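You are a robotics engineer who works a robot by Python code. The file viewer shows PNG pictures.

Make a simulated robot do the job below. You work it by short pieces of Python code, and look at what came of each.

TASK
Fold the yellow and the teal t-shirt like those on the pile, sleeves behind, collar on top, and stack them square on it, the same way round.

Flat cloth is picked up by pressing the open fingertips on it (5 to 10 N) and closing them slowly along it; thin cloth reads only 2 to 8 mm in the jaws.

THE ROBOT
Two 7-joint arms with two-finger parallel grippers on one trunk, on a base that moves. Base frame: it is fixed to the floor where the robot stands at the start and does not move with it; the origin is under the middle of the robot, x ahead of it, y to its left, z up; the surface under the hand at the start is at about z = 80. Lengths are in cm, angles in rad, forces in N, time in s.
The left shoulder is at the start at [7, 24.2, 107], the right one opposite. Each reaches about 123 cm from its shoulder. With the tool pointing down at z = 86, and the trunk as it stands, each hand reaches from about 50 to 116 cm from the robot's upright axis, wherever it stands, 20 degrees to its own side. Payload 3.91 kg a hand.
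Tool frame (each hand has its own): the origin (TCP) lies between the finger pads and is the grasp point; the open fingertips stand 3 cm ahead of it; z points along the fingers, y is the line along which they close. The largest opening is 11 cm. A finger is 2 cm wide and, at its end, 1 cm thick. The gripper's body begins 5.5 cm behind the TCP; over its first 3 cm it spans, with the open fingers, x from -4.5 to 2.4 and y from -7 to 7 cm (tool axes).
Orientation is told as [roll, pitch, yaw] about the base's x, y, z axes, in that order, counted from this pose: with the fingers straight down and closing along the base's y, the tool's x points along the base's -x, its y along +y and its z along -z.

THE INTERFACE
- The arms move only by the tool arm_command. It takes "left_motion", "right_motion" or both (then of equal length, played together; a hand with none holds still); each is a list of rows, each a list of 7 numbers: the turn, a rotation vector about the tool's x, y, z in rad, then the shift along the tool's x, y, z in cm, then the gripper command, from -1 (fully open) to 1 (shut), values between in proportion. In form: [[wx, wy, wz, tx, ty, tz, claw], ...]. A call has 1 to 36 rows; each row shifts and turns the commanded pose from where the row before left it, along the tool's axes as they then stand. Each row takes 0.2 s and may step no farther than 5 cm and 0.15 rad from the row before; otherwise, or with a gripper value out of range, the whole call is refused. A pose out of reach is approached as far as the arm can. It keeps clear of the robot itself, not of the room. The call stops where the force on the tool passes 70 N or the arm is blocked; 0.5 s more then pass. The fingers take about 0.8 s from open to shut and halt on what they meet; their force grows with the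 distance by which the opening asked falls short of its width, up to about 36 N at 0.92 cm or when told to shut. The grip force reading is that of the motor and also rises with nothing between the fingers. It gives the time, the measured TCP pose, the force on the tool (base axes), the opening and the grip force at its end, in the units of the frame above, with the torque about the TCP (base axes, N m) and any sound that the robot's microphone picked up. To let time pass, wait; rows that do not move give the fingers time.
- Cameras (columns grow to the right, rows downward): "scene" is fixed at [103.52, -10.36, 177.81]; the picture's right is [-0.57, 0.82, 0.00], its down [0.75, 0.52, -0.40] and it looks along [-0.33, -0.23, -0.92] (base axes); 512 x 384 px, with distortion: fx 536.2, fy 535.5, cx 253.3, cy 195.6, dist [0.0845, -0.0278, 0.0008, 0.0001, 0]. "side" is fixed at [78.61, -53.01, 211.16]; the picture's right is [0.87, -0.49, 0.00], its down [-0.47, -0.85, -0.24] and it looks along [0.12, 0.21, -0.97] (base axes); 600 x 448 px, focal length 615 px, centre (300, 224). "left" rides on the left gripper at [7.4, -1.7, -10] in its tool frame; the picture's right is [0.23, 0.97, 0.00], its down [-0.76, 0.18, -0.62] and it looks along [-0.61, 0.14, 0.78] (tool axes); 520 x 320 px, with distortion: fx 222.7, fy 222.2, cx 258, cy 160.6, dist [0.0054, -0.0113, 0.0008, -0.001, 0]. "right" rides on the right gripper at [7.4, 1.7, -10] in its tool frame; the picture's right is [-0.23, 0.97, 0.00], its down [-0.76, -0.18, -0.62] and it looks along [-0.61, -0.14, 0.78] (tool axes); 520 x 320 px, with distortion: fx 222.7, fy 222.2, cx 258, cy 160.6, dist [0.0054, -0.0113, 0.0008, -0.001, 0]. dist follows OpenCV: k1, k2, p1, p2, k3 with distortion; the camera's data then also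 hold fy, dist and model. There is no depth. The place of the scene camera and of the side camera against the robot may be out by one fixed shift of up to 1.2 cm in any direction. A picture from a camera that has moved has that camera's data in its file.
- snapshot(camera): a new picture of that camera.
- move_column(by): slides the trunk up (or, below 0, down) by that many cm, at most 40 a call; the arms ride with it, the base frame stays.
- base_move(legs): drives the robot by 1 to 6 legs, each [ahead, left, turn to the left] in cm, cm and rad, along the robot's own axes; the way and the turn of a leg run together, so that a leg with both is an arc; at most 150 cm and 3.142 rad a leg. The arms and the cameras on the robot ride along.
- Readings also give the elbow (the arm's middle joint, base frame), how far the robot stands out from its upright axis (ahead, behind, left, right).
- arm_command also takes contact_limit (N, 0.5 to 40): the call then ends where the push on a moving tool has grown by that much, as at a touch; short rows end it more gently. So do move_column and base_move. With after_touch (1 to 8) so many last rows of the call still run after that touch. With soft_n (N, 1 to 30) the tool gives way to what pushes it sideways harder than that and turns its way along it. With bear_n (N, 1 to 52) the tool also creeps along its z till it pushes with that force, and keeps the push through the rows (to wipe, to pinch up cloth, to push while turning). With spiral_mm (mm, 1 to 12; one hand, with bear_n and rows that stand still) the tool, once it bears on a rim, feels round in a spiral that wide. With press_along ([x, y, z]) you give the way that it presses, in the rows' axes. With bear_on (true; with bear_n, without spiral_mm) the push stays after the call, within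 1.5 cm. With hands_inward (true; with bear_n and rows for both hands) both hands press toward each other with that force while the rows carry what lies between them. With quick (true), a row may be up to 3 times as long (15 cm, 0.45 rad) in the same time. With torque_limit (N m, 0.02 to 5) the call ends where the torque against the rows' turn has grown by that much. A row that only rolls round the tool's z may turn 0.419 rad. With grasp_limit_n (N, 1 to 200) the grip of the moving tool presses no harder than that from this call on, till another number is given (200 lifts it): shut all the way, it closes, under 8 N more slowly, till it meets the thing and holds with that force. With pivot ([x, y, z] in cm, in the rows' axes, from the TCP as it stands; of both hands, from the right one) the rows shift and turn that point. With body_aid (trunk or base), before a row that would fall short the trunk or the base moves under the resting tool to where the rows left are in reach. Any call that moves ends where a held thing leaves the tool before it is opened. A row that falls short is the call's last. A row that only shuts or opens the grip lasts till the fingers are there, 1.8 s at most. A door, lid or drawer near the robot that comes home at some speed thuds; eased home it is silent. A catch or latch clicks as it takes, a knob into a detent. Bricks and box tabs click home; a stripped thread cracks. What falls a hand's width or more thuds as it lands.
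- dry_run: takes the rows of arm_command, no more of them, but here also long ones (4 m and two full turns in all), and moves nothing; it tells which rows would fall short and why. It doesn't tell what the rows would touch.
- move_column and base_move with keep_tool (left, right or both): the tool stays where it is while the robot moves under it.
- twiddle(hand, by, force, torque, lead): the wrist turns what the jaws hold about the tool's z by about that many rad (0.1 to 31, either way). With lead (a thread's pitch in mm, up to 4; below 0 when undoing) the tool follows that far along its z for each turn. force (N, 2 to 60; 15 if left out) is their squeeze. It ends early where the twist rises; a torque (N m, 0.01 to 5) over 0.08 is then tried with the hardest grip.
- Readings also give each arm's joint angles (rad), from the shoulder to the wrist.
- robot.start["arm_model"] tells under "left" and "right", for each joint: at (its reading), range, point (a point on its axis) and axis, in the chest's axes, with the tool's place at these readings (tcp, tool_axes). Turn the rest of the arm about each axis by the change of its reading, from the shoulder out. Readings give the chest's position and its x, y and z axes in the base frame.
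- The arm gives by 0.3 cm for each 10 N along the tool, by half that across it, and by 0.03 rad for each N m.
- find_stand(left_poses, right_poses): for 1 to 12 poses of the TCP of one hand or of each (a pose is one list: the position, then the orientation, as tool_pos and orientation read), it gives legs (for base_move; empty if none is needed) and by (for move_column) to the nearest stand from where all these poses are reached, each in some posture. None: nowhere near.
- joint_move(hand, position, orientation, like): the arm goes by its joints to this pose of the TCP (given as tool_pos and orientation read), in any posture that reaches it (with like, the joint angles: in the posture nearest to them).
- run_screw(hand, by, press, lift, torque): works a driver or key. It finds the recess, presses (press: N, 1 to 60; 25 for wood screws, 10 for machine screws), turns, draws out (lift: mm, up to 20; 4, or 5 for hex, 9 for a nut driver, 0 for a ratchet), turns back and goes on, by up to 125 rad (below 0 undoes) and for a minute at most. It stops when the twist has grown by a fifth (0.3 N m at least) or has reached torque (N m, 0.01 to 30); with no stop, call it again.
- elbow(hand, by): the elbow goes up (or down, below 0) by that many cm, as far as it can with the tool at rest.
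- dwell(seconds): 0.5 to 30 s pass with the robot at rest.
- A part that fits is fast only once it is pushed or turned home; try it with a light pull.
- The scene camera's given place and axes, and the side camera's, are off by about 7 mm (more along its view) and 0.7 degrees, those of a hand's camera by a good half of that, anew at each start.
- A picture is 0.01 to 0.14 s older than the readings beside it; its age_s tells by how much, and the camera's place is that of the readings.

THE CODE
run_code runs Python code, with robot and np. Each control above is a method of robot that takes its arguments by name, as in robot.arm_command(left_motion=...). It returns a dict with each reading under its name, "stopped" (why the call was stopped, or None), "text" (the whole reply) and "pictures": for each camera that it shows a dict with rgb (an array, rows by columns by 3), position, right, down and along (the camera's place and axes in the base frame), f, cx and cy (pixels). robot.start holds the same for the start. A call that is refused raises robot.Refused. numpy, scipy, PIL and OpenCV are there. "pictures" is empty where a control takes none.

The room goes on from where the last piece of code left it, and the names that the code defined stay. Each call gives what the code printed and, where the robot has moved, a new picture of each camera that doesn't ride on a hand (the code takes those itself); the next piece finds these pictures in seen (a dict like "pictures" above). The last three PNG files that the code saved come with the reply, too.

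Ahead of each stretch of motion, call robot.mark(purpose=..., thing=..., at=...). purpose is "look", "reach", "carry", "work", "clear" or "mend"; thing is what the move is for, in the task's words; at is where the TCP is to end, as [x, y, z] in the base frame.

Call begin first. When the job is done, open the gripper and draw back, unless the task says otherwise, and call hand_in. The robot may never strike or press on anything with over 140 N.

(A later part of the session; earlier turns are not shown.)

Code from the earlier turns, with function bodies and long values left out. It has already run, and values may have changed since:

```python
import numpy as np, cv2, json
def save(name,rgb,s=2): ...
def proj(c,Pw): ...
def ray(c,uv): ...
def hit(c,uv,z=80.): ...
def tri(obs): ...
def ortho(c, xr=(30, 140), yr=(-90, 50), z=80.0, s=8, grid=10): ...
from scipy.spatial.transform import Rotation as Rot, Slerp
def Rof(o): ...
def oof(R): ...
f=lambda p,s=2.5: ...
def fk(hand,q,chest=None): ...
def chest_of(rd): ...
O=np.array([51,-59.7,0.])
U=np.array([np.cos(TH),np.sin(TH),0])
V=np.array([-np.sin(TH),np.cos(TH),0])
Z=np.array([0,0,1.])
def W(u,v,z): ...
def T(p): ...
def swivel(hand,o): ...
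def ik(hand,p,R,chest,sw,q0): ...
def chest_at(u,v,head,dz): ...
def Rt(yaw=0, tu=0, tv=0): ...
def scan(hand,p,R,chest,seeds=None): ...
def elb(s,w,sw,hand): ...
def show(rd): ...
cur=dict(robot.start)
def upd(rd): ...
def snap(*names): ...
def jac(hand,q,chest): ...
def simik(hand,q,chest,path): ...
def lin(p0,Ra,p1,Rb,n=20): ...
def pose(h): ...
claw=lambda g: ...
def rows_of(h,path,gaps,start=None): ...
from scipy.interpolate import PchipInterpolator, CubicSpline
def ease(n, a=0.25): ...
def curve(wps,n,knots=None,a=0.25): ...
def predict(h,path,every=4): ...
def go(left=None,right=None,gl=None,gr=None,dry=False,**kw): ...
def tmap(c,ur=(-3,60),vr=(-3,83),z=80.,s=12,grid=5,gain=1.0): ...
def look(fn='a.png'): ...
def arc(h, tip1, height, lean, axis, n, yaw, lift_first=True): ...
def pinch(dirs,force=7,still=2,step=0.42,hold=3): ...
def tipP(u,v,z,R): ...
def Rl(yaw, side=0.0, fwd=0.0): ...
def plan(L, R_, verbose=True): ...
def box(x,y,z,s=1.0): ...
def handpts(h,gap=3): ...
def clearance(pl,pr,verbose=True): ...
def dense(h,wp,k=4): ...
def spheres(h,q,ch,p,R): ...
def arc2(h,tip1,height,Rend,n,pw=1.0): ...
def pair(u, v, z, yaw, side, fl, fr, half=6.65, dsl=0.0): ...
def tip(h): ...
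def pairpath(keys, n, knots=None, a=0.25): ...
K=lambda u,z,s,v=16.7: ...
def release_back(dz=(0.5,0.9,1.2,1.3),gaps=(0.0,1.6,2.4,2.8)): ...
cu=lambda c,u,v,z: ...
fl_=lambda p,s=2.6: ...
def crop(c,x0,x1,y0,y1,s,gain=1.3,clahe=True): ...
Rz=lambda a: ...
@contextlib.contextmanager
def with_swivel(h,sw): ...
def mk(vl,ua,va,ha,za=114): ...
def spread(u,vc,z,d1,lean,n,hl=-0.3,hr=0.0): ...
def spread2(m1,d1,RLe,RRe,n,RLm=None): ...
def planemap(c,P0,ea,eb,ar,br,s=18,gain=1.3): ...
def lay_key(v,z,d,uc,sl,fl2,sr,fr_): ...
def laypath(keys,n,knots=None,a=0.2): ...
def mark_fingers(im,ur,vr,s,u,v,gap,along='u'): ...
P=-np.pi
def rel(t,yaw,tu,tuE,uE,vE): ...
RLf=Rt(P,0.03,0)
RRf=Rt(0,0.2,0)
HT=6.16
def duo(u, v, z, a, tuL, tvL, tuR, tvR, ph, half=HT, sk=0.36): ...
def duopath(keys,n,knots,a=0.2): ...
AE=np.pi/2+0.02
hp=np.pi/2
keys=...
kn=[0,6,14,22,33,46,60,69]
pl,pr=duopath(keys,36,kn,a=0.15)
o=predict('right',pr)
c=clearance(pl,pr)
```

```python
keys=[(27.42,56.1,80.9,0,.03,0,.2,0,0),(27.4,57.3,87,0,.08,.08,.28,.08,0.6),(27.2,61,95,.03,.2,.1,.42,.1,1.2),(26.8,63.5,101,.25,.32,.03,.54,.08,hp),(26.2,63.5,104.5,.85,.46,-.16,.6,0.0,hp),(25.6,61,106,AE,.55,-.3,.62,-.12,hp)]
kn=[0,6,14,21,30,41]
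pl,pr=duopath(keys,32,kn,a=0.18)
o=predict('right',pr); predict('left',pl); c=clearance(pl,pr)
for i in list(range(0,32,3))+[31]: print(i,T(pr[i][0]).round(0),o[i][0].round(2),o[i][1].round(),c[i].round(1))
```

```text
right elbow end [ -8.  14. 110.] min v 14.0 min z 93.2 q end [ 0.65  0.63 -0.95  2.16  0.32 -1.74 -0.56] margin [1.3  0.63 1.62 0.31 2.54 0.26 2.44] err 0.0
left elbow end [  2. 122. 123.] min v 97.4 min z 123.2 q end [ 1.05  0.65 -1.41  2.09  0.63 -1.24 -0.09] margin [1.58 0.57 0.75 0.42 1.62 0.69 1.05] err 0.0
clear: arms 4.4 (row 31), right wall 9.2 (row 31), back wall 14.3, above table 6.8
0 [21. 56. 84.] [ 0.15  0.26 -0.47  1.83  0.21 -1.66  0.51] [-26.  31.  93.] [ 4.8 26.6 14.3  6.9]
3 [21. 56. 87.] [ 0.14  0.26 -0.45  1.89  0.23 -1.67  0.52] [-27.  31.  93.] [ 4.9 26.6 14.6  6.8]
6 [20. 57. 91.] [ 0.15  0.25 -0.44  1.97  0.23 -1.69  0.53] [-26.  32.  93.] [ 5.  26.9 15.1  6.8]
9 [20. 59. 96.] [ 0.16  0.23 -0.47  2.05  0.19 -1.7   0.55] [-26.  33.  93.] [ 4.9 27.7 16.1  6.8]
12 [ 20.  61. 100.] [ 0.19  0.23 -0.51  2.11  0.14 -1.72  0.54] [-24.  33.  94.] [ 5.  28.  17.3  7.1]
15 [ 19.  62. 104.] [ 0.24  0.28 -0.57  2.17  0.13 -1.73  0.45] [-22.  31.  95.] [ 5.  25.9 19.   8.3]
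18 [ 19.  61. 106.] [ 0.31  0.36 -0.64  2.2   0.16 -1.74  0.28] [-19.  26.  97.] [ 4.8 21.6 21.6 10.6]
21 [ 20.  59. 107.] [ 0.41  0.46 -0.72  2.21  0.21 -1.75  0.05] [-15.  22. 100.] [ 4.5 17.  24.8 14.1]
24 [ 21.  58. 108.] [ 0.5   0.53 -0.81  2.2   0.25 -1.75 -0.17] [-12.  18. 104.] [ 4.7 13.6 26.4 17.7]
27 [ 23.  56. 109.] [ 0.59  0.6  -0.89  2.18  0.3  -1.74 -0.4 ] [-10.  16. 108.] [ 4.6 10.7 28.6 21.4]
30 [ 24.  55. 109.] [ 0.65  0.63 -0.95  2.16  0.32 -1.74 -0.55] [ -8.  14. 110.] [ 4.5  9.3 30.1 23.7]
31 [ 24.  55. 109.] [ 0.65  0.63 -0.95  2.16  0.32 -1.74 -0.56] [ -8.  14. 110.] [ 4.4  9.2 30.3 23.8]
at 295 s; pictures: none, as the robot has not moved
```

```python
keys=[(27.42,56.1,80.9,0,.03,0,.2,0,0),(27.4,57.3,87,0,.08,.08,.28,.08,0.6),(27.2,61,95,.03,.2,.1,.42,.1,1.2),(26.8,63,101,.25,.33,.03,.55,.08,hp),(26.2,61.5,105,.9,.49,-.16,.63,0.0,hp)]
kn=[0,6,14,21,31]
pl,pr=duopath(keys,26,kn,a=0.22)
ok=go(pl,pr,0,0,dry=True); c=clearance(pl,pr)
if ok and c[:,1].min()>12:
    robot.mark(purpose='carry',thing='folded teal t-shirt',at=list(map(float,pl[-1][0])))
    rd=go(pl,pr,0,0)
    s=look()
    print(tip('left'),tip('right'))
```

```text
left rows 26 max step 1.6 0.107
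left elbow end [  7. 118. 130.] min v 97.4 min z 123.9 q end [ 1.25  0.57 -1.61  1.95  0.77 -1.26 -0.75] margin [1.58 0.57 0.75 0.56 1.62 0.69 1.05] err 0.0
right rows 26 max step 1.62 0.102
right elbow end [-15.  19. 102.] min v 18.7 min z 93.2 q end [ 0.42  0.52 -0.73  2.22  0.23 -1.71 -0.02] margin [1.3  0.63 1.84 0.29 2.62 0.28 2.45] err 0.0
every row is in reach
clear: arms 4.5 (row 23), right wall 13.9 (row 25), back wall 14.3, above table 6.8
t 303.9 stopped None
  left uvz [ 28.61  66.9  106.9 ] ori [0.489, 0.169, -2.375] F [-1.9, -1.2, -1.9] gap 0.4 gF 35.9 elbow [  7. 118. 130.] q [ 1.24  0.57 -1.6   1.96  0.75 -1.26 -0.74]
  right uvz [ 20.65  56.92 107.5 ] ori [-0.522, -0.37, 0.819] F [-0.4, 0.3, -0.2] gap 0.62 gF 7.0 elbow [-16.  19. 102.] q [ 0.4   0.52 -0.73  2.23  0.2  -1.7  -0.02]
[ 30.01838799  66.44159655 104.28932155] [ 22.42060052  56.89853694 105.07550973]
at 304 s; pictures: scene, side, a.png
```

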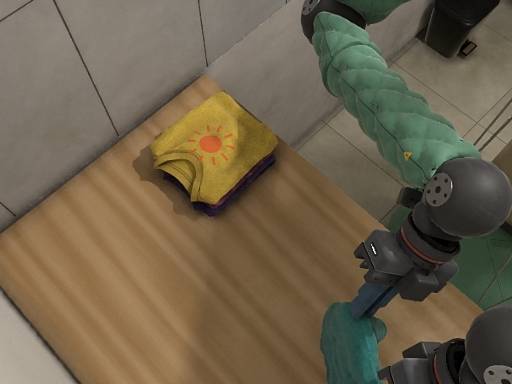

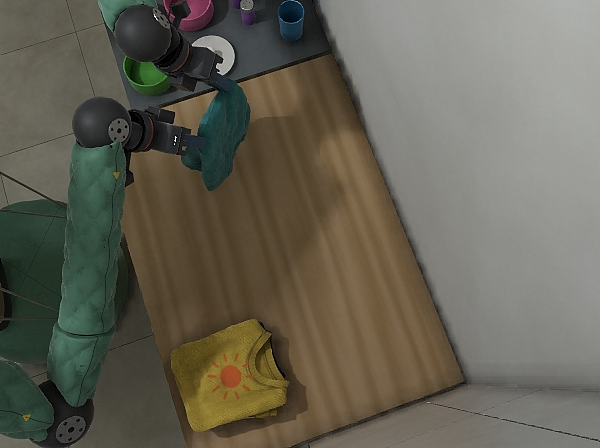

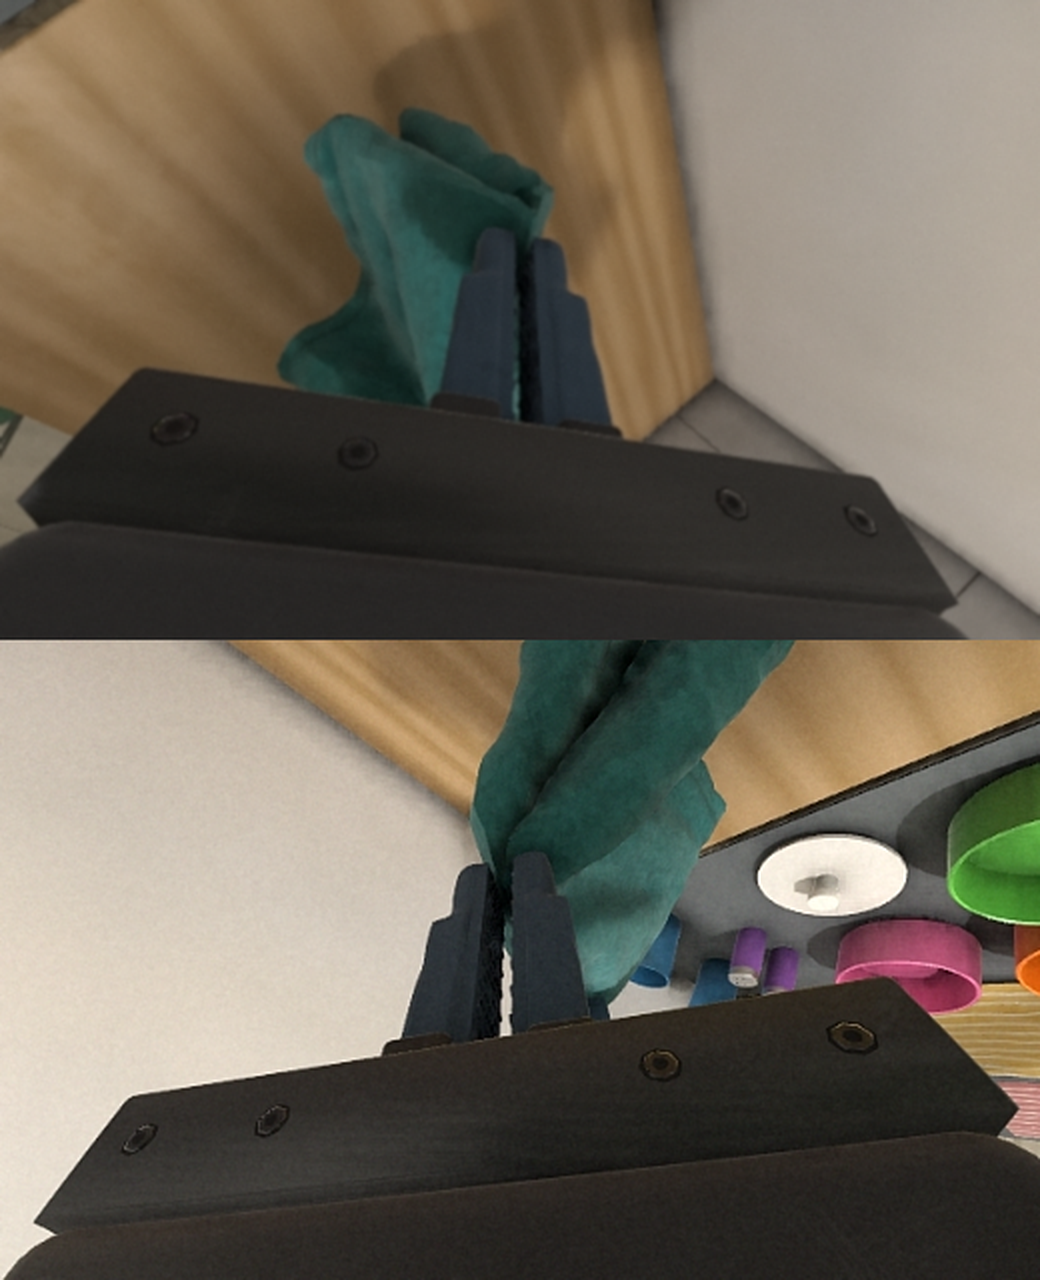

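```python
s2=snap('side','scene')
A=cv2.resize(np.asarray(s2['side']['rgb'])[60:210,150:290],None,fx=4,fy=4,interpolation=cv2.INTER_CUBIC)
B=cv2.resize(np.asarray(s2['scene']['rgb'])[234:384,290:430],None,fx=4,fy=4,interpolation=cv2.INTER_CUBIC)
save('b.png',np.clip(np.hstack([A*1.6,B*1.3]),0,255),1)
save('c.png',np.hstack([tmap(s2['side'],ur=(-2,28),vr=(2,32),z=85.5,s=20,grid=2,gain=1.3),tmap(s2['scene'],ur=(-2,28),vr=(2,32),z=85.5,s=20,grid=2,gain=1.0)]),1)
keys=[(26.2,61.5,105,.9,.49,-.16,.63,0.0,hp),(25.6,53,107,1.33,.55,-.3,.62,-.12,hp),(25.0,40,107.8,1.55,.56,-.38,.6,-.22,hp),(24.6,26,107.5,AE,.55,-.4,.57,-.25,hp),(24.3,16.6,106.0,AE,.55,-.4,.55,-.25,hp)]
kn=[0,12,25,39,49]
pl,pr=duopath(keys,30,kn,a=0.25)
for sw in (0.25,0.1,0.0):
    with with_swivel('right',sw):
        o=predict('right',pr); c=clearance(pl,pr)
predict('left',pl);
```

```text
swivel 0.72 -> 0.25 elbow [-25.  36.  93.] dz -8.9 e 0.0
right elbow end [-34.   0. 112.] min v 0.5 min z 93.0 q end [-0.    0.92  0.03  2.05  0.56 -1.45 -1.25] margin [1.15 0.58 2.14 0.27 2.31 0.21 1.75] err 0.0
clear: arms 4.0 (row 21), right wall -4.4 (row 29), back wall 25.4, above table 6.6
swivel 0.72 -> 0.1 elbow [-27.  42.  92.] dz -9.9 e 0.0
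right elbow end [-33.   6. 106.] min v 6.1 min z 91.9 q end [ 0.02  0.76  0.13  2.05  0.48 -1.53 -1.4 ] margin [1.17 0.46 2.23 0.27 2.39 0.2  1.6 ] err 0.0
clear: arms 4.0 (row 21), right wall 1.3 (row 29), back wall 25.4, above table 5.5
swivel 0.72 -> 0.0 elbow [-28.  46.  92.] dz -10.1 e 0.0
right elbow end [-32.  10. 103.] min v 9.9 min z 91.6 q end [ 0.04  0.66  0.18  2.05  0.42 -1.58 -1.5 ] margin [1.19 0.38 2.28 0.27 2.44 0.2  1.5 ] err 0.0
clear: arms 4.0 (row 21), right wall 4.0 (row 29), back wall 25.4, above table 5.3
left elbow end [  8.  80. 119.] min v 80.5 min z 118.3 q end [ 1.04 -0.15 -1.44  1.48  0.48 -1.3   0.04] margin [1.73 0.25 0.97 0.51 2.1  0.66 2.27] err 0.0
at 304 s; pictures: b.png, c.png
```

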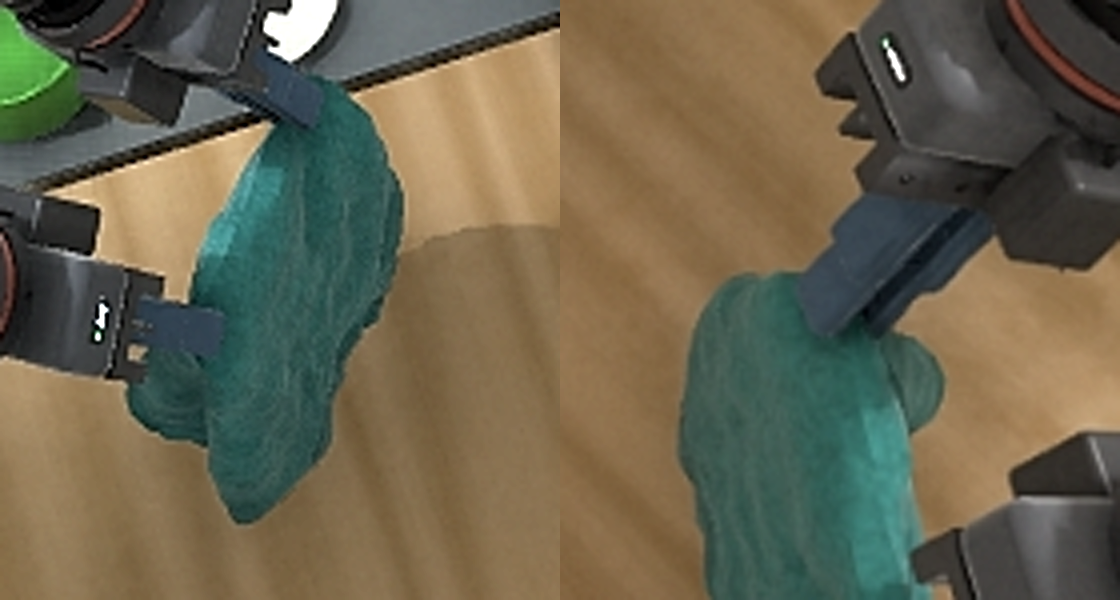

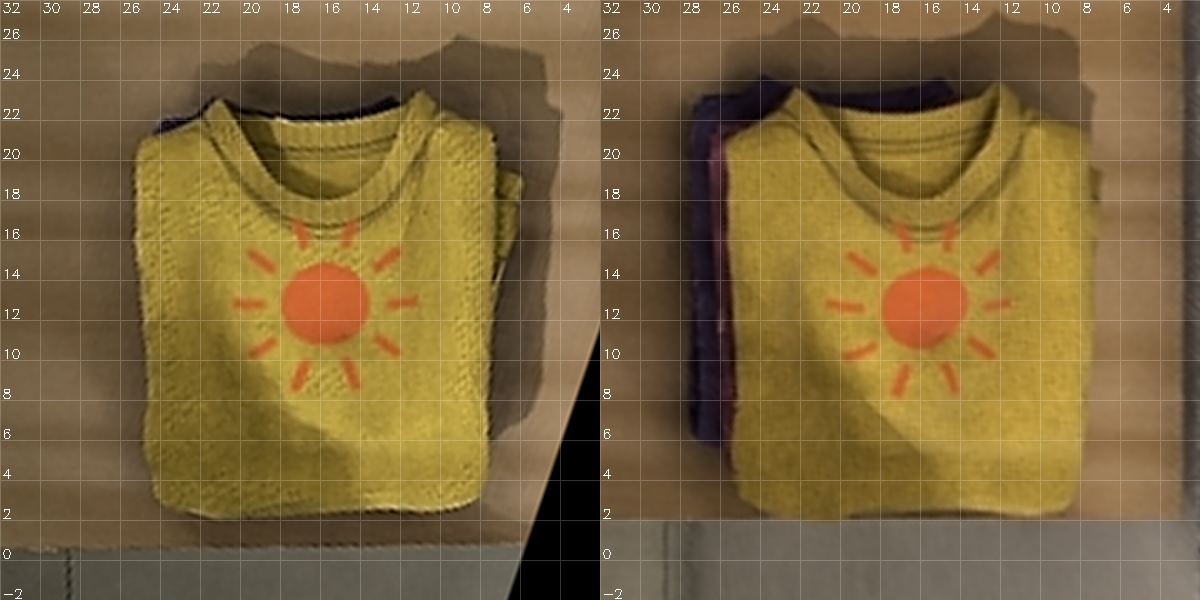

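```python
def tri3(lst):
    A=np.zeros((3,3)); b=np.zeros(3); rs=[]
    for c,px in lst:
        d=np.array(ray(c,px),float).ravel(); d=d/np.linalg.norm(d); M=np.eye(3)-np.outer(d,d); A+=M; b+=M@np.array(c['position']); rs.append((np.array(c['position']),d))
    x=np.linalg.solve(A,b); return T(x),[round(float(np.linalg.norm(np.cross(x-p,d))),2) for p,d in rs]
def loc(t):
    a=0.9; d=np.array([np.cos(a),np.sin(a)]); n=np.array([np.sin(a),-np.cos(a)]); q=t[:2]-np.array([26.2,61.6]); return np.round([q@d,q@n,t[2]-104.7],1)
for nm,l in (('near hem corner',[(s2['side'],(182,160)),(s['left'],(140,181))]),('near hem corner sc',[(s2['side'],(182,160)),(s2['scene'],(386,330))]),('far hem corner',[(s['left'],(153,75)),(s['right'],(362,85))])):
    t,r=tri3(l); print(nm,t.round(1),loc(t),r)
```

```text
near hem corner [16.9 60.3 90.3] [ -6.7  -6.5 -14.4] [0.19, 0.19]
near hem corner sc [16.2 62.7 84.9] [ -5.4  -8.5 -19.8] [0.19, 0.19]
far hem corner [26.5 68.9 88.8] [  5.9  -4.3 -15.9] [0.06, 0.06]
at 304 s; pictures: none, as the robot has not moved
```

```python
t,r=tri3([(s2['side'],(250,107.5)),(s['left'],(204,56))]); print('far shoulder?',t.round(1),loc(t),r)
t,r=tri3([(s2['side'],(210,190)),(s2['scene'],(325,306))]); print('near shoulder?',t.round(1),loc(t),r)
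ch=chest_of(cur); off=fk('right',cur['right_joint angles'],ch)[0]-pose('right')[0]
def seg(keys,n=8):
    out=[]
    for a,b in zip(keys[:-1],keys[1:]):
        for x in np.linspace(0,1,n+1)[1:]: out.append(duo(*(np.array(a)*(1-x)+np.array(b)*x))[1])
    return [(p+off,R) for p,R in out]
def setsw(q,sw):
    t,R,o=fk('right',q,ch); return ik('right',t,R,ch,sw,np.array(q))[0]
k0=(26.2,61.5,105,.9,.49,-.16,.63,0.0,hp)
k1=(27,60,106,AE,.55,-.3,.62,-.12,hp)
def tail(tv):
    return [(30,40,106,AE,.55,-.38,.58,tv,hp),(31,16.6,102,AE,.55,-.4,.55,tv,hp),(30,16.6,98.6,AE,.55,-.4,.55,tv,hp),(21,16.6,99.3,AE,.55,-.4,.55,tv,hp),(12.5,16.6,96,AE,.6,-.4,.6,tv,hp),(4.7,16.6,87.3,AE,.78,-.4,.78,tv,hp),(0,18,97,AE,.78,-.4,.78,tv,hp)]
q=np.array(cur['right_joint angles'])
for name in('drop now','turn, drop'):
    if name=='drop now': q1=setsw(q,0.02); ks=[k0]+tail(-.25)
    else: o=simik('right',q,ch,seg([k0,k1])); print(' after turn',o[-1][1].round()); q1=setsw(o[-1][0],0.02); ks=[k1]+tail(-.25)
    print(name,q1.round(2))
    for o in simik('right',q1,ch,seg(ks))[7::8]: print('   ',o[0].round(2),o[1].round())
```

```text
far shoulder? [33.1 67.6 88.7] [  9.    1.7 -16. ] [0.7, 0.7]
near shoulder? [20.5 53.2 87.2] [-10.1   0.8 -17.5] [0.35, 0.35]
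drop now [ 0.11 -0.01 -0.29  2.23 -0.17 -1.72 -0.68]
    [ 0.27  0.46 -0.22  2.09  0.13 -1.74 -1.28] [-21.  20.  99.]
    [ 0.15  0.66  0.05  1.88  0.39 -1.48 -1.48] [-27.  10. 103.]
    [ 0.1   0.64  0.06  1.87  0.37 -1.43 -1.48] [-29.  11. 102.]
    [-0.1   0.66  0.18  2.05  0.4  -1.44 -1.46] [-38.  10. 103.]
    [-0.35  0.61  0.3   2.16  0.38 -1.3  -1.47] [-49.  12. 103.]
    [-0.59  0.45  0.36  2.14  0.29 -0.86 -1.53] [-61.  19. 103.]
    [-0.71  0.47  0.48  2.36  0.36 -0.99 -1.49] [-66.  17. 107.]
 after turn [ -8.  14. 110.]
turn, drop [ 0.2  -0.03 -0.25  2.14 -0.24 -1.76 -1.45]
    [ 0.23  0.17 -0.01  2.09 -0.09 -1.74 -1.6 ] [-22.  35.  94.]
    [ 0.2   0.36  0.27  1.88  0.19 -1.57 -1.79] [-24.  23.  96.]
    [ 0.16  0.35  0.28  1.87  0.18 -1.51 -1.79] [-26.  24.  96.]
    [-0.    0.34  0.36  2.05  0.23 -1.56 -1.8 ] [-34.  24.  94.]
    [-0.2   0.28  0.46  2.16  0.28 -1.43 -1.83] [-44.  27.  94.]
    [-0.44  0.15  0.53  2.14  0.38 -0.98 -1.95] [-57.  33.  95.]
    [-0.51  0.17  0.6   2.36  0.44 -1.14 -1.89] [-61.  32.  97.]
at 304 s; pictures: none, as the robot has not moved
```

```python
k1=(27,60.5,106,AE,.55,-.32,.62,-.15,hp)
pl,pr=duopath([k0,k1],11,[0,1],a=0.3)
ok=go(pl,pr,0,0,dry=True); c=clearance(pl,pr)
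if ok and c[:,1].min()>8:
    robot.mark(purpose='carry',thing='folded teal t-shirt',at=list(map(float,pl[-1][0])))
    rd=go(pl,pr,0,0)
    ez=T(np.array(cur['right_elbow']))[2] if 'right_elbow' in cur else 110
    print('elbow z',ez)
    rd=upd(robot.elbow(hand='right',by=float(-(ez-92.0))))
    print(rd['text'][:300])
    s=look()
    print(tip('left'),tip('right'))
```

```text
left rows 11 max step 0.43 0.085
left elbow end [  2. 121. 123.] min v 118.2 min z 122.6 q end [ 1.04  0.64 -1.39  2.07  0.64 -1.22 -0.11] margin [1.73 0.97 0.97 0.44 2.1  0.75 2.28] err 0.0
right rows 11 max step 0.64 0.087
right elbow end [ -8.  14. 110.] min v 14.4 min z 102.0 q end [ 0.66  0.62 -0.95  2.14  0.31 -1.75 -0.59] margin [1.57 0.92 1.62 0.29 2.55 0.26 2.42] err 0.0
every row is in reach
clear: arms 4.3 (row 0), right wall 9.6 (row 10), back wall 25.4, above table 15.6
t 306.9 stopped None
  left uvz [ 25.36  67.51 107.96] ori [0.567, -0.312, -1.826] F [-2.2, -1.2, -2.7] gap 0.4 gF 36.0 elbow [  2. 122. 122.] q [ 1.03  0.64 -1.4   2.07  0.62 -1.22 -0.1 ]
  right uvz [ 25.4   54.79 108.75] ori [-0.621, 0.15, 1.361] F [-0.6, 0.4, 0.0] gap 0.59 gF 6.9 elbow [ -8.  15. 110.] q [ 0.66  0.63 -0.95  2.14  0.3  -1.74 -0.58]
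elbow z 110.2
t 309.3 stopped None
  left uvz [ 25.37  67.63 108.05] ori [0.567, -0.312, -1.827] F [-1.8, -1.7, -2.9] gap 0.4 gF 36.4 elbow [  2. 121. 122.] q [ 1.04  0.64 -1.4   2.07  0.62 -1.22 -0.11]
  right uvz [ 25.38  54.9  108.72] ori [-0.621, 0.15, 1.361] F [-0.5, 0.7, -0.1] gap 0.59 gF 6.3 elbow [-21.  39.  93.] q [ 0.24  0.1  -0.36  2.14 -0.18 -1.78 -1.29]
t: 309.3
left_tool_pos: [88.07, 2.3, 108.05]
left_orientation: [0.567, -0.312, -1.827]
left_wrist_force: [-1.8, -1.7, -2.9]
left_wrist_torque: [0.07, -0.38, 0.13]
left_finger_gap: 0.4
left_finger_force: 36.4
left_joint angles: [1.037, 0.635, -1.396, 2.07, 0.62, -1.223, -0.106]
left_elbow: [74.3, 59.
[ 26.91875121  66.73773657 105.64162271] [ 27.11507643  54.48452255 106.3075063 ]
at 309 s; pictures: scene, side, a.png
```

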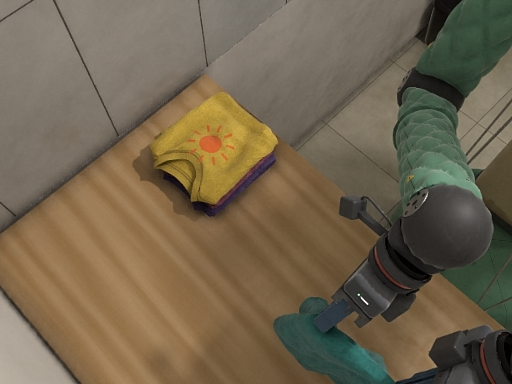

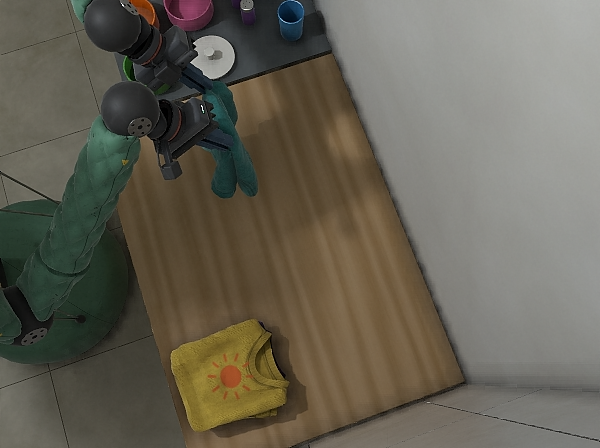

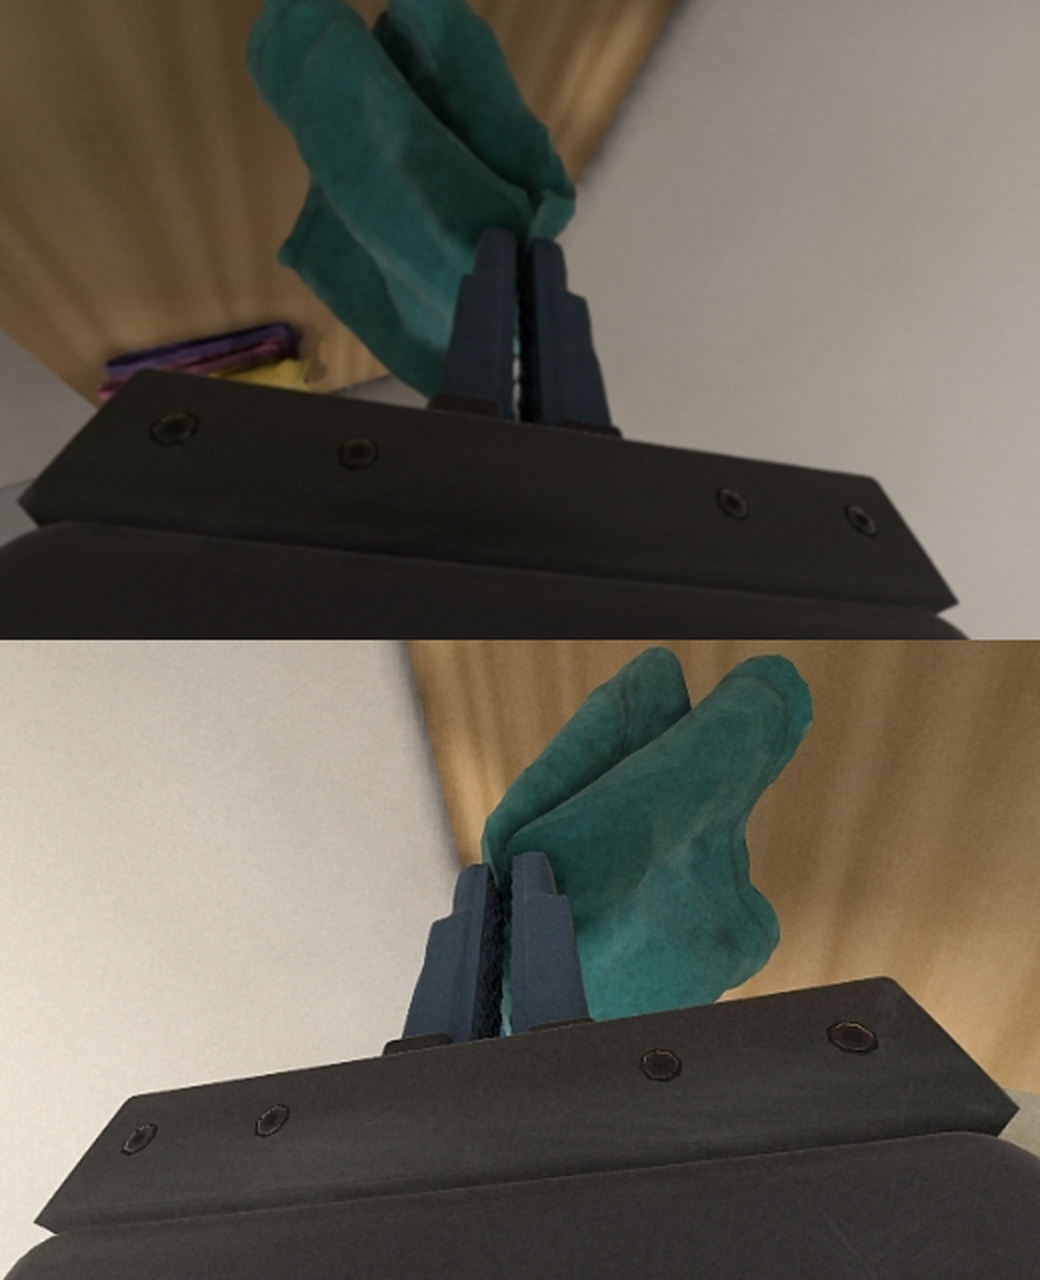

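```python
s2=snap('side','scene')
A=cv2.resize(np.asarray(s2['side']['rgb'])[60:210,160:300],None,fx=4,fy=4,interpolation=cv2.INTER_CUBIC)
B=cv2.resize(np.asarray(s2['scene']['rgb'])[234:384,260:400],None,fx=4,fy=4,interpolation=cv2.INTER_CUBIC)
save('b.png',np.clip(np.hstack([A*1.6,B*1.3]),0,255),1)
for nm,l in (('right hem corner',[(s2['side'],(224,195)),(s['left'],(140,130)),(s['right'],(393,12))]),('right hem corner sc',[(s2['side'],(224,195)),(s2['scene'],(312,300))]),('right shoulder',[(s2['side'],(252,194)),(s['right'],(332,5))]),('right shoulder sc',[(s2['side'],(252,194)),(s2['scene'],(277,322))]),('left hem corner',[(s['left'],(130,15)),(s['right'],(387,150))])):
    t,r=tri3(l); print(nm,t.round(1),(t-np.array([27,60.6,106])).round(1),r)
keys=[k1,(29,45,105.2,AE,.56,-.37,.6,-.22,hp),(30.3,28,103.5,AE,.56,-.4,.57,-.25,hp),(30.3,16.6,101.3,AE,.56,-.4,.56,-.25,hp)]
pl,pr=duopath(keys,28,[0,16,33,45],a=0.3)
ok=go(pl,pr,0,0,dry=True); c=clearance(pl,pr)
```

```text
right hem corner [22.2 49.8 91.1] [ -4.8 -10.8 -14.9] [0.68, 0.91, 0.46]
right hem corner sc [22.5 50.8 89.3] [ -4.5  -9.8 -16.7] [0.33, 0.33]
right shoulder [28.1 48.2 91.4] [  1.1 -12.4 -14.6] [0.28, 0.28]
right shoulder sc [28.5 49.3 88. ] [  1.5 -11.3 -18. ] [0.18, 0.18]
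left hem corner [22.  64.2 88.9] [ -5.    3.6 -17.1] [0.24, 0.24]
left rows 28 max step 2.08 0.006
left elbow end [  8.  80. 119.] min v 79.7 min z 118.1 q end [ 1.04 -0.17 -1.46  1.31  0.49 -1.16 -0.02] margin [1.92 0.23 1.11 0.45 2.23 0.76 2.89] err 0.0
right rows 28 max step 2.08 0.009
right elbow end [-27.  17.  99.] min v 17.1 min z 93.5 q end [ 0.14  0.5   0.18  1.89  0.29 -1.51 -1.64] margin [1.3  0.5  2.21 0.38 2.57 0.21 1.36] err 0.0
every row is in reach
clear: arms 4.1 (row 15), right wall 4.0 (row 27), back wall 25.4, above table 7.0
at 310 s; pictures: scene, side, b.png
```

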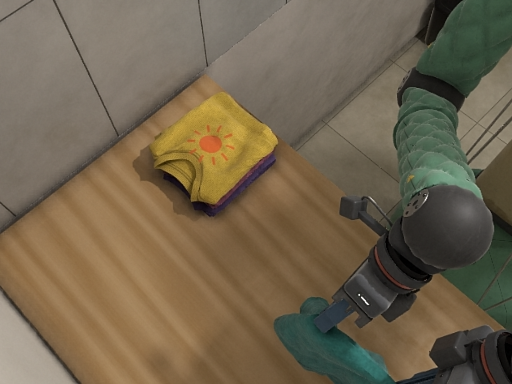

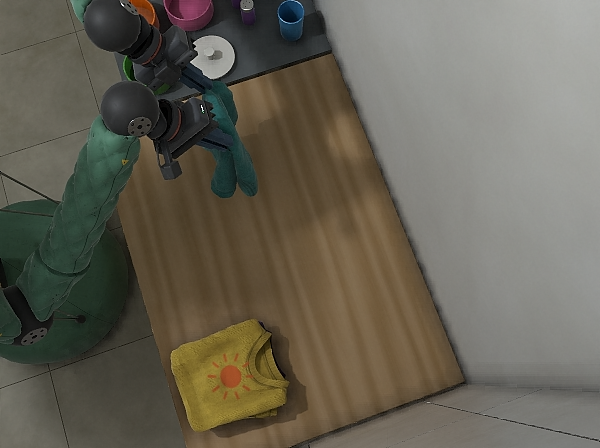

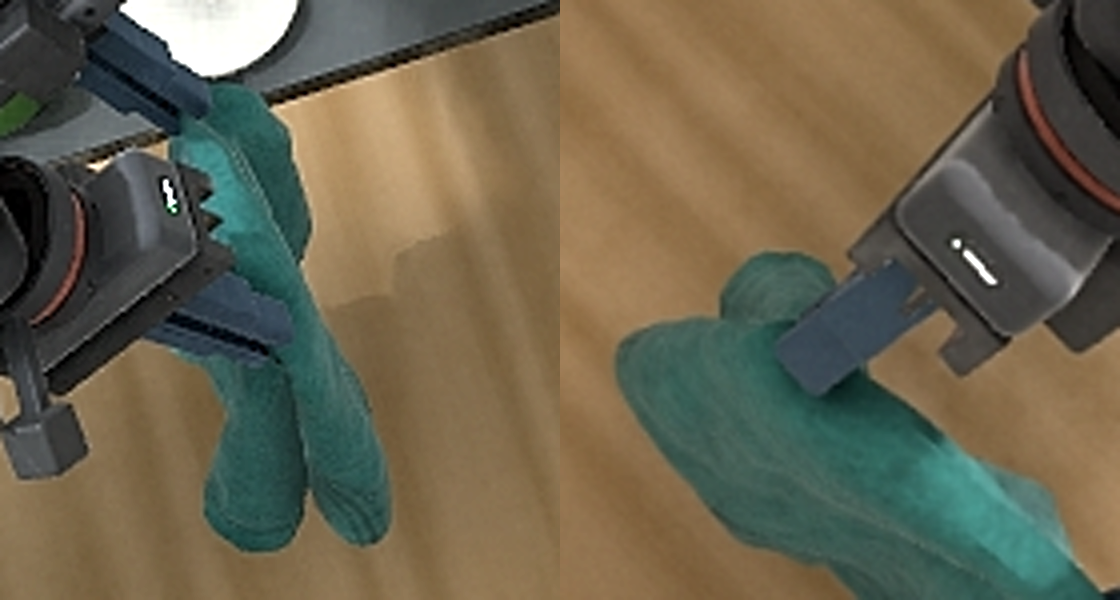

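```python
k1=(27,60.5,106,AE,.55,-.32,.62,-.15,hp,HT,0.36)
for tvL,tvR in((-0.2,-0.14),(-0.15,-0.12),(-0.1,-0.1)):
    keys=[k1,(29,45,105.2,AE,.56,(tvL-.32)/2,.6,tvR,hp,HT,0.2),(30.3,28,103.5,AE,.56,tvL,.57,tvR,hp,HT,0.0),(30.3,17.2,101.3,AE,.56,tvL,.56,tvR,hp,HT,0.0)]
    pl,pr=duopath(keys,28,[0,16,33,45],a=0.3)
    print(tvL,tvR); predict('left',pl); predict('right',pr); c=clearance(pl,pr)
tvL,tvR=-0.17,-0.13
ks=[(30.3,17.2,101.3,AE,.56,tvL,.56,tvR,hp,HT,0.0),(21,17,99.3,AE,.56,tvL,.56,tvR,hp,HT,0),(12.5,16.6,96,AE,.62,tvL,.62,tvR,hp,HT,0),(4.7,16.6,87.3,AE,.78,tvL,.78,tvR,np.pi,HT,0.36)]
plan([duo(*k)[0] for k in ks],[duo(*k)[1] for k in ks])
```

```text
-0.2 -0.14
left elbow end [  8.  76. 121.] min v 76.4 min z 120.4 q end [ 1.09 -0.23 -1.5   1.24  0.53 -1.33 -0.04] margin [1.87 0.17 1.07 0.45 2.23 0.6  2.89] err 0.0
right elbow end [-27.  18.  98.] min v 18.2 min z 93.5 q end [ 0.15  0.48  0.23  1.87  0.39 -1.53 -1.67] margin [1.3  0.5  2.21 0.37 2.48 0.21 1.33] err 0.0
clear: arms 3.6 (row 18), right wall 3.2 (row 27), back wall 25.5, above table 7.0
-0.15 -0.12
left elbow end [  8.  75. 122.] min v 75.4 min z 120.7 q end [ 1.1  -0.25 -1.5   1.22  0.54 -1.37 -0.05] margin [1.86 0.15 1.06 0.45 2.23 0.56 2.89] err 0.0
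right elbow end [-27.  18.  98.] min v 18.4 min z 93.5 q end [ 0.15  0.47  0.24  1.87  0.41 -1.53 -1.68] margin [1.31 0.5  2.21 0.37 2.46 0.21 1.32] err 0.0
clear: arms 3.4 (row 18), right wall 3.0 (row 27), back wall 25.6, above table 7.0
-0.1 -0.1
left elbow end [  8.  74. 122.] min v 74.3 min z 121.0 q end [ 1.11 -0.27 -1.51  1.19  0.55 -1.41 -0.06] margin [1.84 0.13 1.05 0.45 2.23 0.52 2.89] err 0.0
right elbow end [-26.  19.  98.] min v 18.5 min z 93.5 q end [ 0.16  0.47  0.25  1.87  0.42 -1.54 -1.69] margin [1.31 0.5  2.21 0.37 2.44 0.21 1.31] err 0.0
clear: arms 2.9 (row 24), right wall 2.8 (row 27), back wall 25.6, above table 7.0
  left 1 [ 1.09 -0.24 -1.5   1.23  0.53 -1.36 -0.05] [  8.  76. 121.] 0.0
  left 2 [ 1.03 -0.23 -1.56  1.39  0.47 -1.46  0.07] [  7.  77. 119.] 0.0
  left 3 [ 0.97 -0.24 -1.66  1.49  0.35 -1.53  0.2 ] [  5.  76. 116.] 0.0
  left 4 [ 0.87 -0.28 -1.85  1.46  0.11 -1.56  0.37] [  0.  74. 111.] 0.0
  right 1 [ 0.15  0.48  0.22  1.87  0.4  -1.53 -1.67] [-27.  18.  99.] 0.0
  right 2 [-0.05  0.47  0.33  2.03  0.44 -1.51 -1.67] [-36.  18.  97.] 0.0
  right 3 [-0.26  0.4   0.44  2.14  0.48 -1.37 -1.73] [-47.  21.  97.] 0.0
  right 4 [-0.49  0.26  0.51  2.12  0.54 -0.97 -1.89] [-59.  28.  98.] 0.0
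every row is in reach
at 310 s; pictures: scene, side
```

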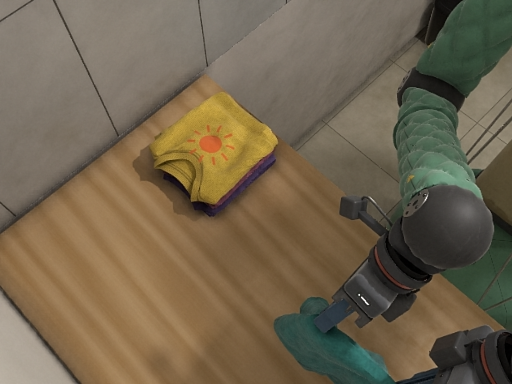

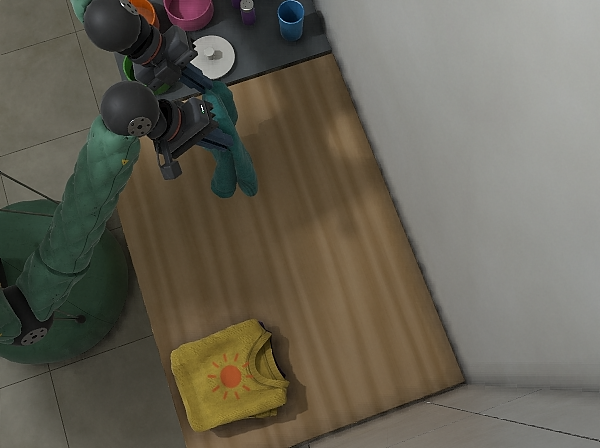

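```python
tvL,tvR=-0.16,-0.13
k2=(30.3,17.5,101.5,AE,.56,tvL,.56,tvR,hp,HT,0.0)
keys=[k1,(29,45,105.2,AE,.56,-.24,.6,-.14,hp,HT,0.2),(30.3,28,103.5,AE,.56,tvL,.57,tvR,hp,HT,0.0),k2]
pl,pr=duopath(keys,28,[0,16,33,44],a=0.3)
ok=go(pl,pr,0,0,dry=True); c=clearance(pl,pr)
if ok:
    robot.mark(purpose='carry',thing='folded teal t-shirt to the pile',at=list(map(float,pl[-1][0])))
    rd=go(pl,pr,0,0)
    s=look(); s2=snap('side','scene')
    A=cv2.resize(np.asarray(s2['side']['rgb'])[290:448,160:340],None,fx=3.5,fy=3.5,interpolation=cv2.INTER_CUBIC)
    B=cv2.resize(np.asarray(s2['scene']['rgb'])[80:238,60:240],None,fx=3.5,fy=3.5,interpolation=cv2.INTER_CUBIC)
    save('b.png',np.clip(np.hstack([A*1.5,B*1.2]),0,255),1)
    print(tip('left'),tip('right'))
```

```text
left rows 28 max step 2.08 0.012
left elbow end [  8.  76. 122.] min v 75.9 min z 120.6 q end [ 1.1  -0.24 -1.5   1.23  0.54 -1.37 -0.05] margin [1.86 0.16 1.06 0.45 2.23 0.57 2.89] err 0.0
right rows 28 max step 2.05 0.004
right elbow end [-26.  18.  98.] min v 18.4 min z 93.5 q end [ 0.15  0.47  0.23  1.88  0.39 -1.54 -1.67] margin [1.31 0.5  2.21 0.37 2.47 0.21 1.33] err 0.0
every row is in reach
clear: arms 3.4 (row 18), right wall 3.4 (row 27), back wall 25.6, above table 7.0
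t 316.1 stopped None
  left uvz [ 28.68  24.02 103.97] ori [0.558, -0.164, -1.778] F [-2.1, -1.5, -2.1] gap 0.4 gF 35.9 elbow [  8.  77. 121.] q [ 1.09 -0.22 -1.49  1.26  0.52 -1.37 -0.05]
  right uvz [ 28.8   11.48 104.02] ori [-0.564, 0.138, 1.372] F [-0.4, 0.8, 0.1] gap 0.59 gF 6.3 elbow [-27.  18.  98.] q [ 0.15  0.48  0.22  1.89  0.39 -1.52 -1.66]
[ 30.25913212  23.56459389 101.45920045] [ 30.39664259  11.10265678 101.50873273]
at 317 s; pictures: scene, side, a.png, b.png
```

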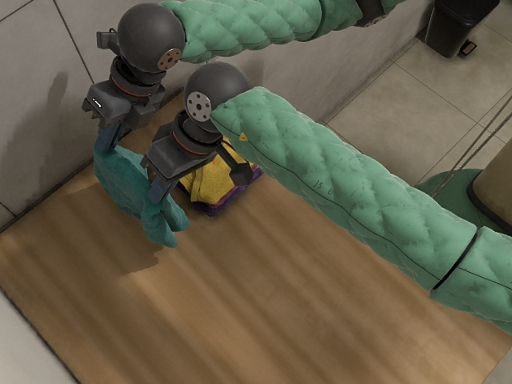

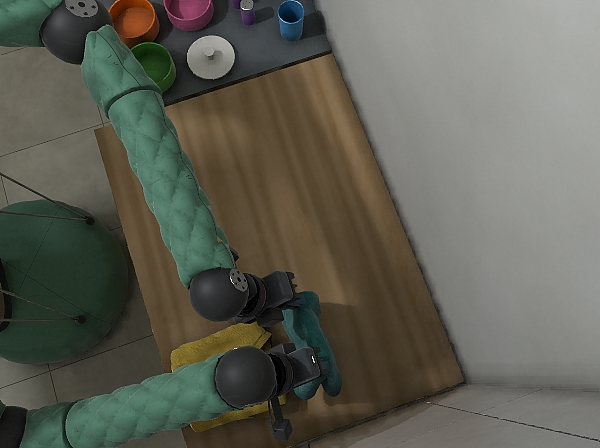

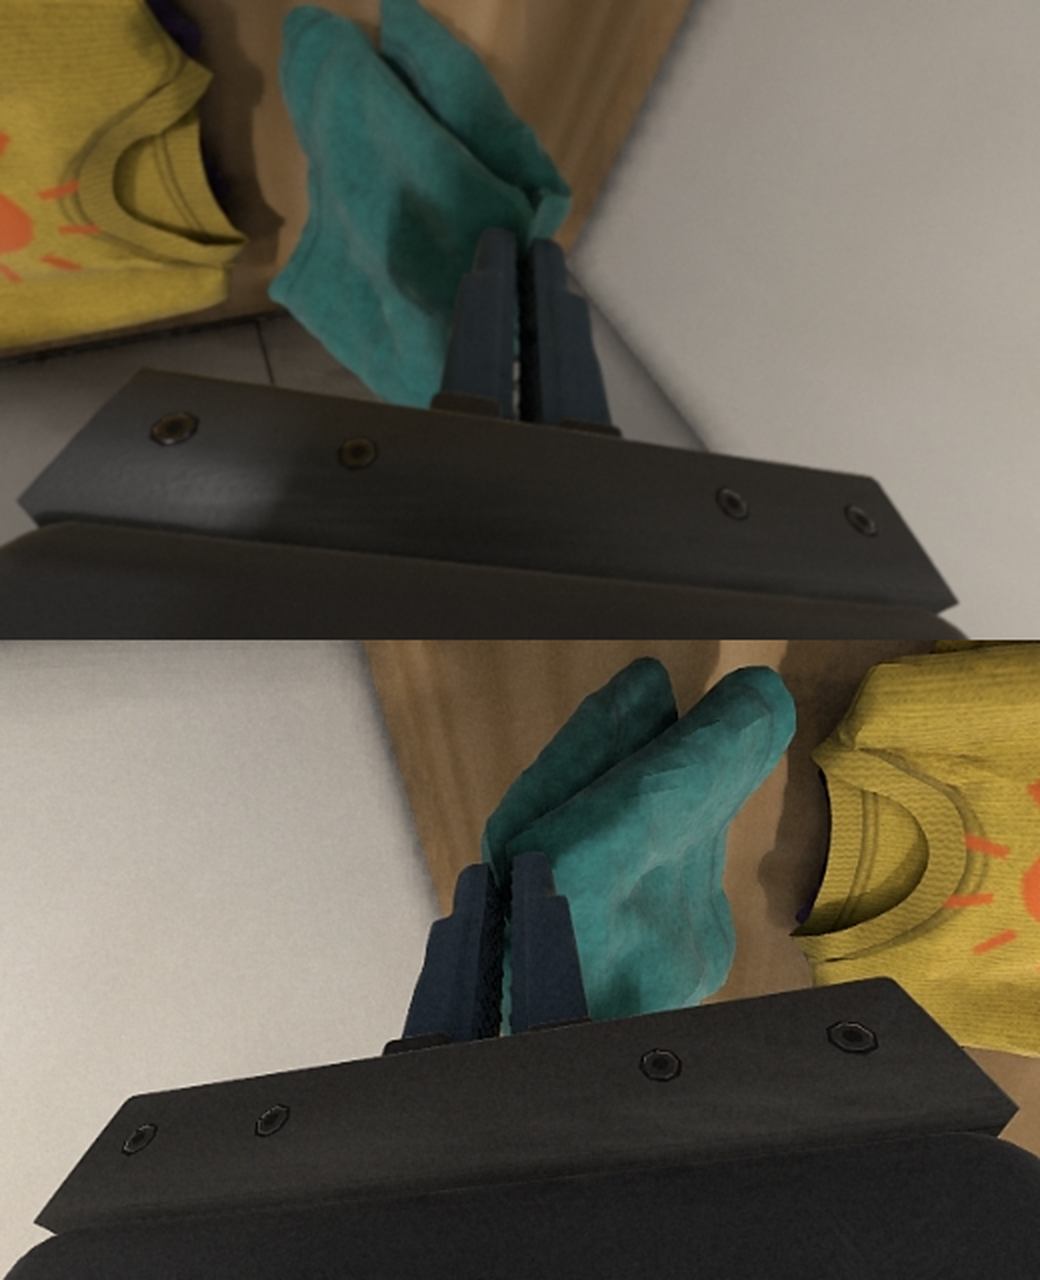

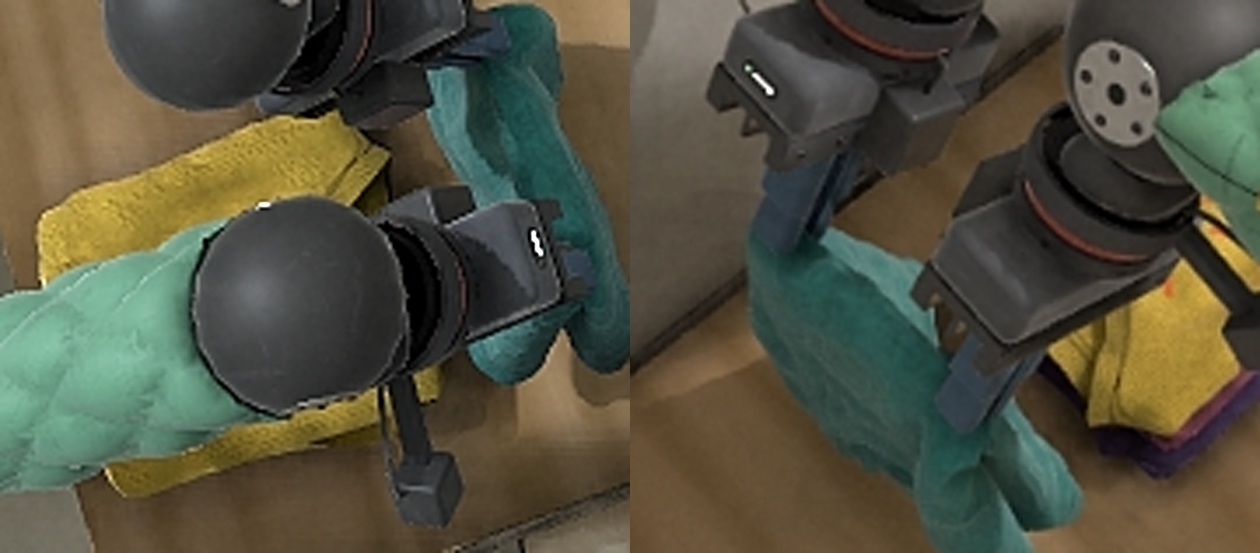

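```python
Lc,Rc=s['left'],s['right']; sd,sc_=s2['side'],s2['scene']
def pL_(x,y): return (Lc,(x/2,y/2))
def pR_(x,y): return (Rc,(x/2,(y-640)/2))
for nm,l in (('y left tip',[pL_(212,72),pR_(790,935)]),('y right tip',[pL_(248,238),pR_(812,752)]),('ray L',[pL_(78,186),pR_(947,903)]),('ray R',[pL_(80,266),pR_(968,838)]),('y right shoulder',[pL_(226,300),pR_(875,665)]),
  ('t right hem',[pL_(272,296),pR_(770,668),(sd,(304,398))]),('t left hem',[pL_(300,8),(sc_,(184,229))]),('t left hem b',[pL_(290,60),pR_(733,960)]),('t right shoulder',[pR_(650,658),(sd,(334,396))]),('t left shoulder',[pL_(390,-5),(sc_,(170,246)),(sd,(312,292))])):
    t,r=tri3(l); print(nm,t.round(1),r)
save('c.png',np.hstack([tmap(sd,ur=(16,40),vr=(2,32),z=85,s=20,grid=2,gain=1.5),tmap(Lc,ur=(16,40),vr=(2,32),z=85,s=20,grid=2,gain=1.1)]),1)
```

```text
y left tip [23.4 21.  84. ] [0.06, 0.06]
y right tip [23.7 10.4 83.8] [0.04, 0.04]
ray L [17.2 16.8 86.8] [0.04, 0.04]
ray R [16.9 13.4 88.2] [0.57, 0.57]
y right shoulder [21.7  6.9 85.6] [0.01, 0.01]
t right hem [25.1  6.7 85.8] [0.69, 0.64, 0.41]
t left hem [27.8 24.2 82.7] [0.25, 0.25]
t left hem b [26.4 22.5 85.5] [0.26, 0.26]
t right shoulder [31.   5.3 86.4] [0.27, 0.27]
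t left shoulder [32.4 26.  84.7] [0.89, 0.42, 1.28]
at 317 s; pictures: c.png
```

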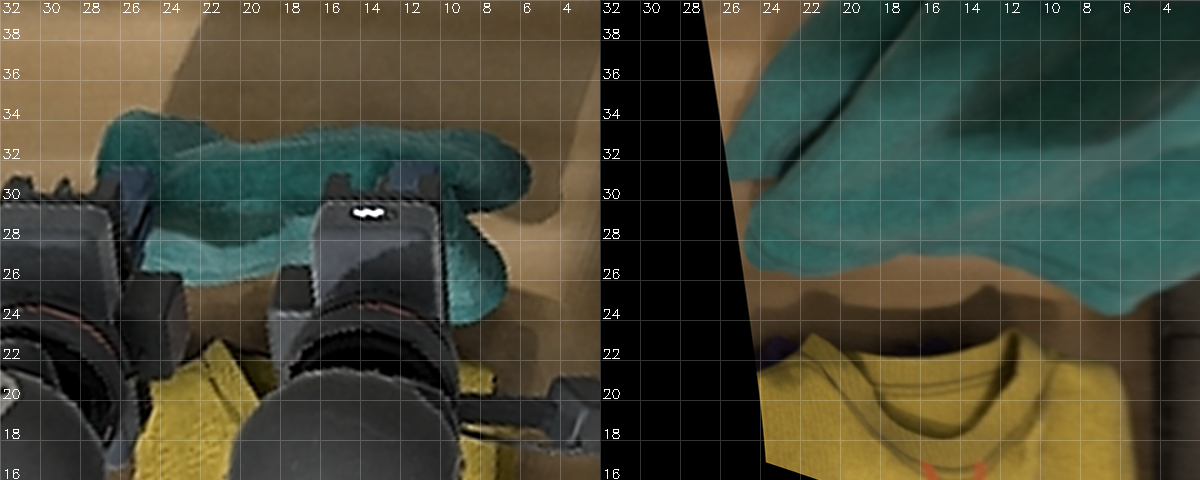

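```python
def vmap(c,u,vr=(2,32),zr=(78,104),s=20,gain=1.0):
    zs=np.arange(zr[1],zr[0],-1/s); vs=np.arange(vr[1],vr[0],-1/s); A,B=np.meshgrid(zs,vs,indexing='ij')
    Pw=O+u*U+B[...,None]*V+A[...,None]*Z; uv,zz=proj(c,Pw); d=Pw-c['position']; uv[(zz<=0)|(zz/np.linalg.norm(d,axis=-1)<0.5)]=-100
    im=cv2.remap(np.asarray(c['rgb']).astype(np.uint8),uv[...,0].astype(np.float32),uv[...,1].astype(np.float32),cv2.INTER_CUBIC)
    im=np.clip(im.astype(float)*gain,0,255).astype(np.uint8)
    for z in range(zr[0],zr[1]+1,2): cv2.putText(im,str(z),(2,int((zr[1]-z)*s)+4),0,0.4,(255,255,255),1)
    for v in range(vr[0],vr[1]+1,2): cv2.putText(im,str(v),(int((vr[1]-v)*s)-6,12),0,0.4,(255,255,255),1)
    return im
B=cv2.resize(np.asarray(sc_['rgb'])[130:260,80:200],None,fx=8,fy=8,interpolation=cv2.INTER_CUBIC).astype(float)
save('b.png',np.clip((B-20)*2.0,0,255),1)
A=cv2.resize(np.asarray(sd['rgb'])[280:410,260:360],None,fx=8,fy=8,interpolation=cv2.INTER_CUBIC).astype(float)
save('c.png',np.clip((A-10)*2.3,0,255),1)
```

```text
at 317 s; pictures: b.png, c.png
```

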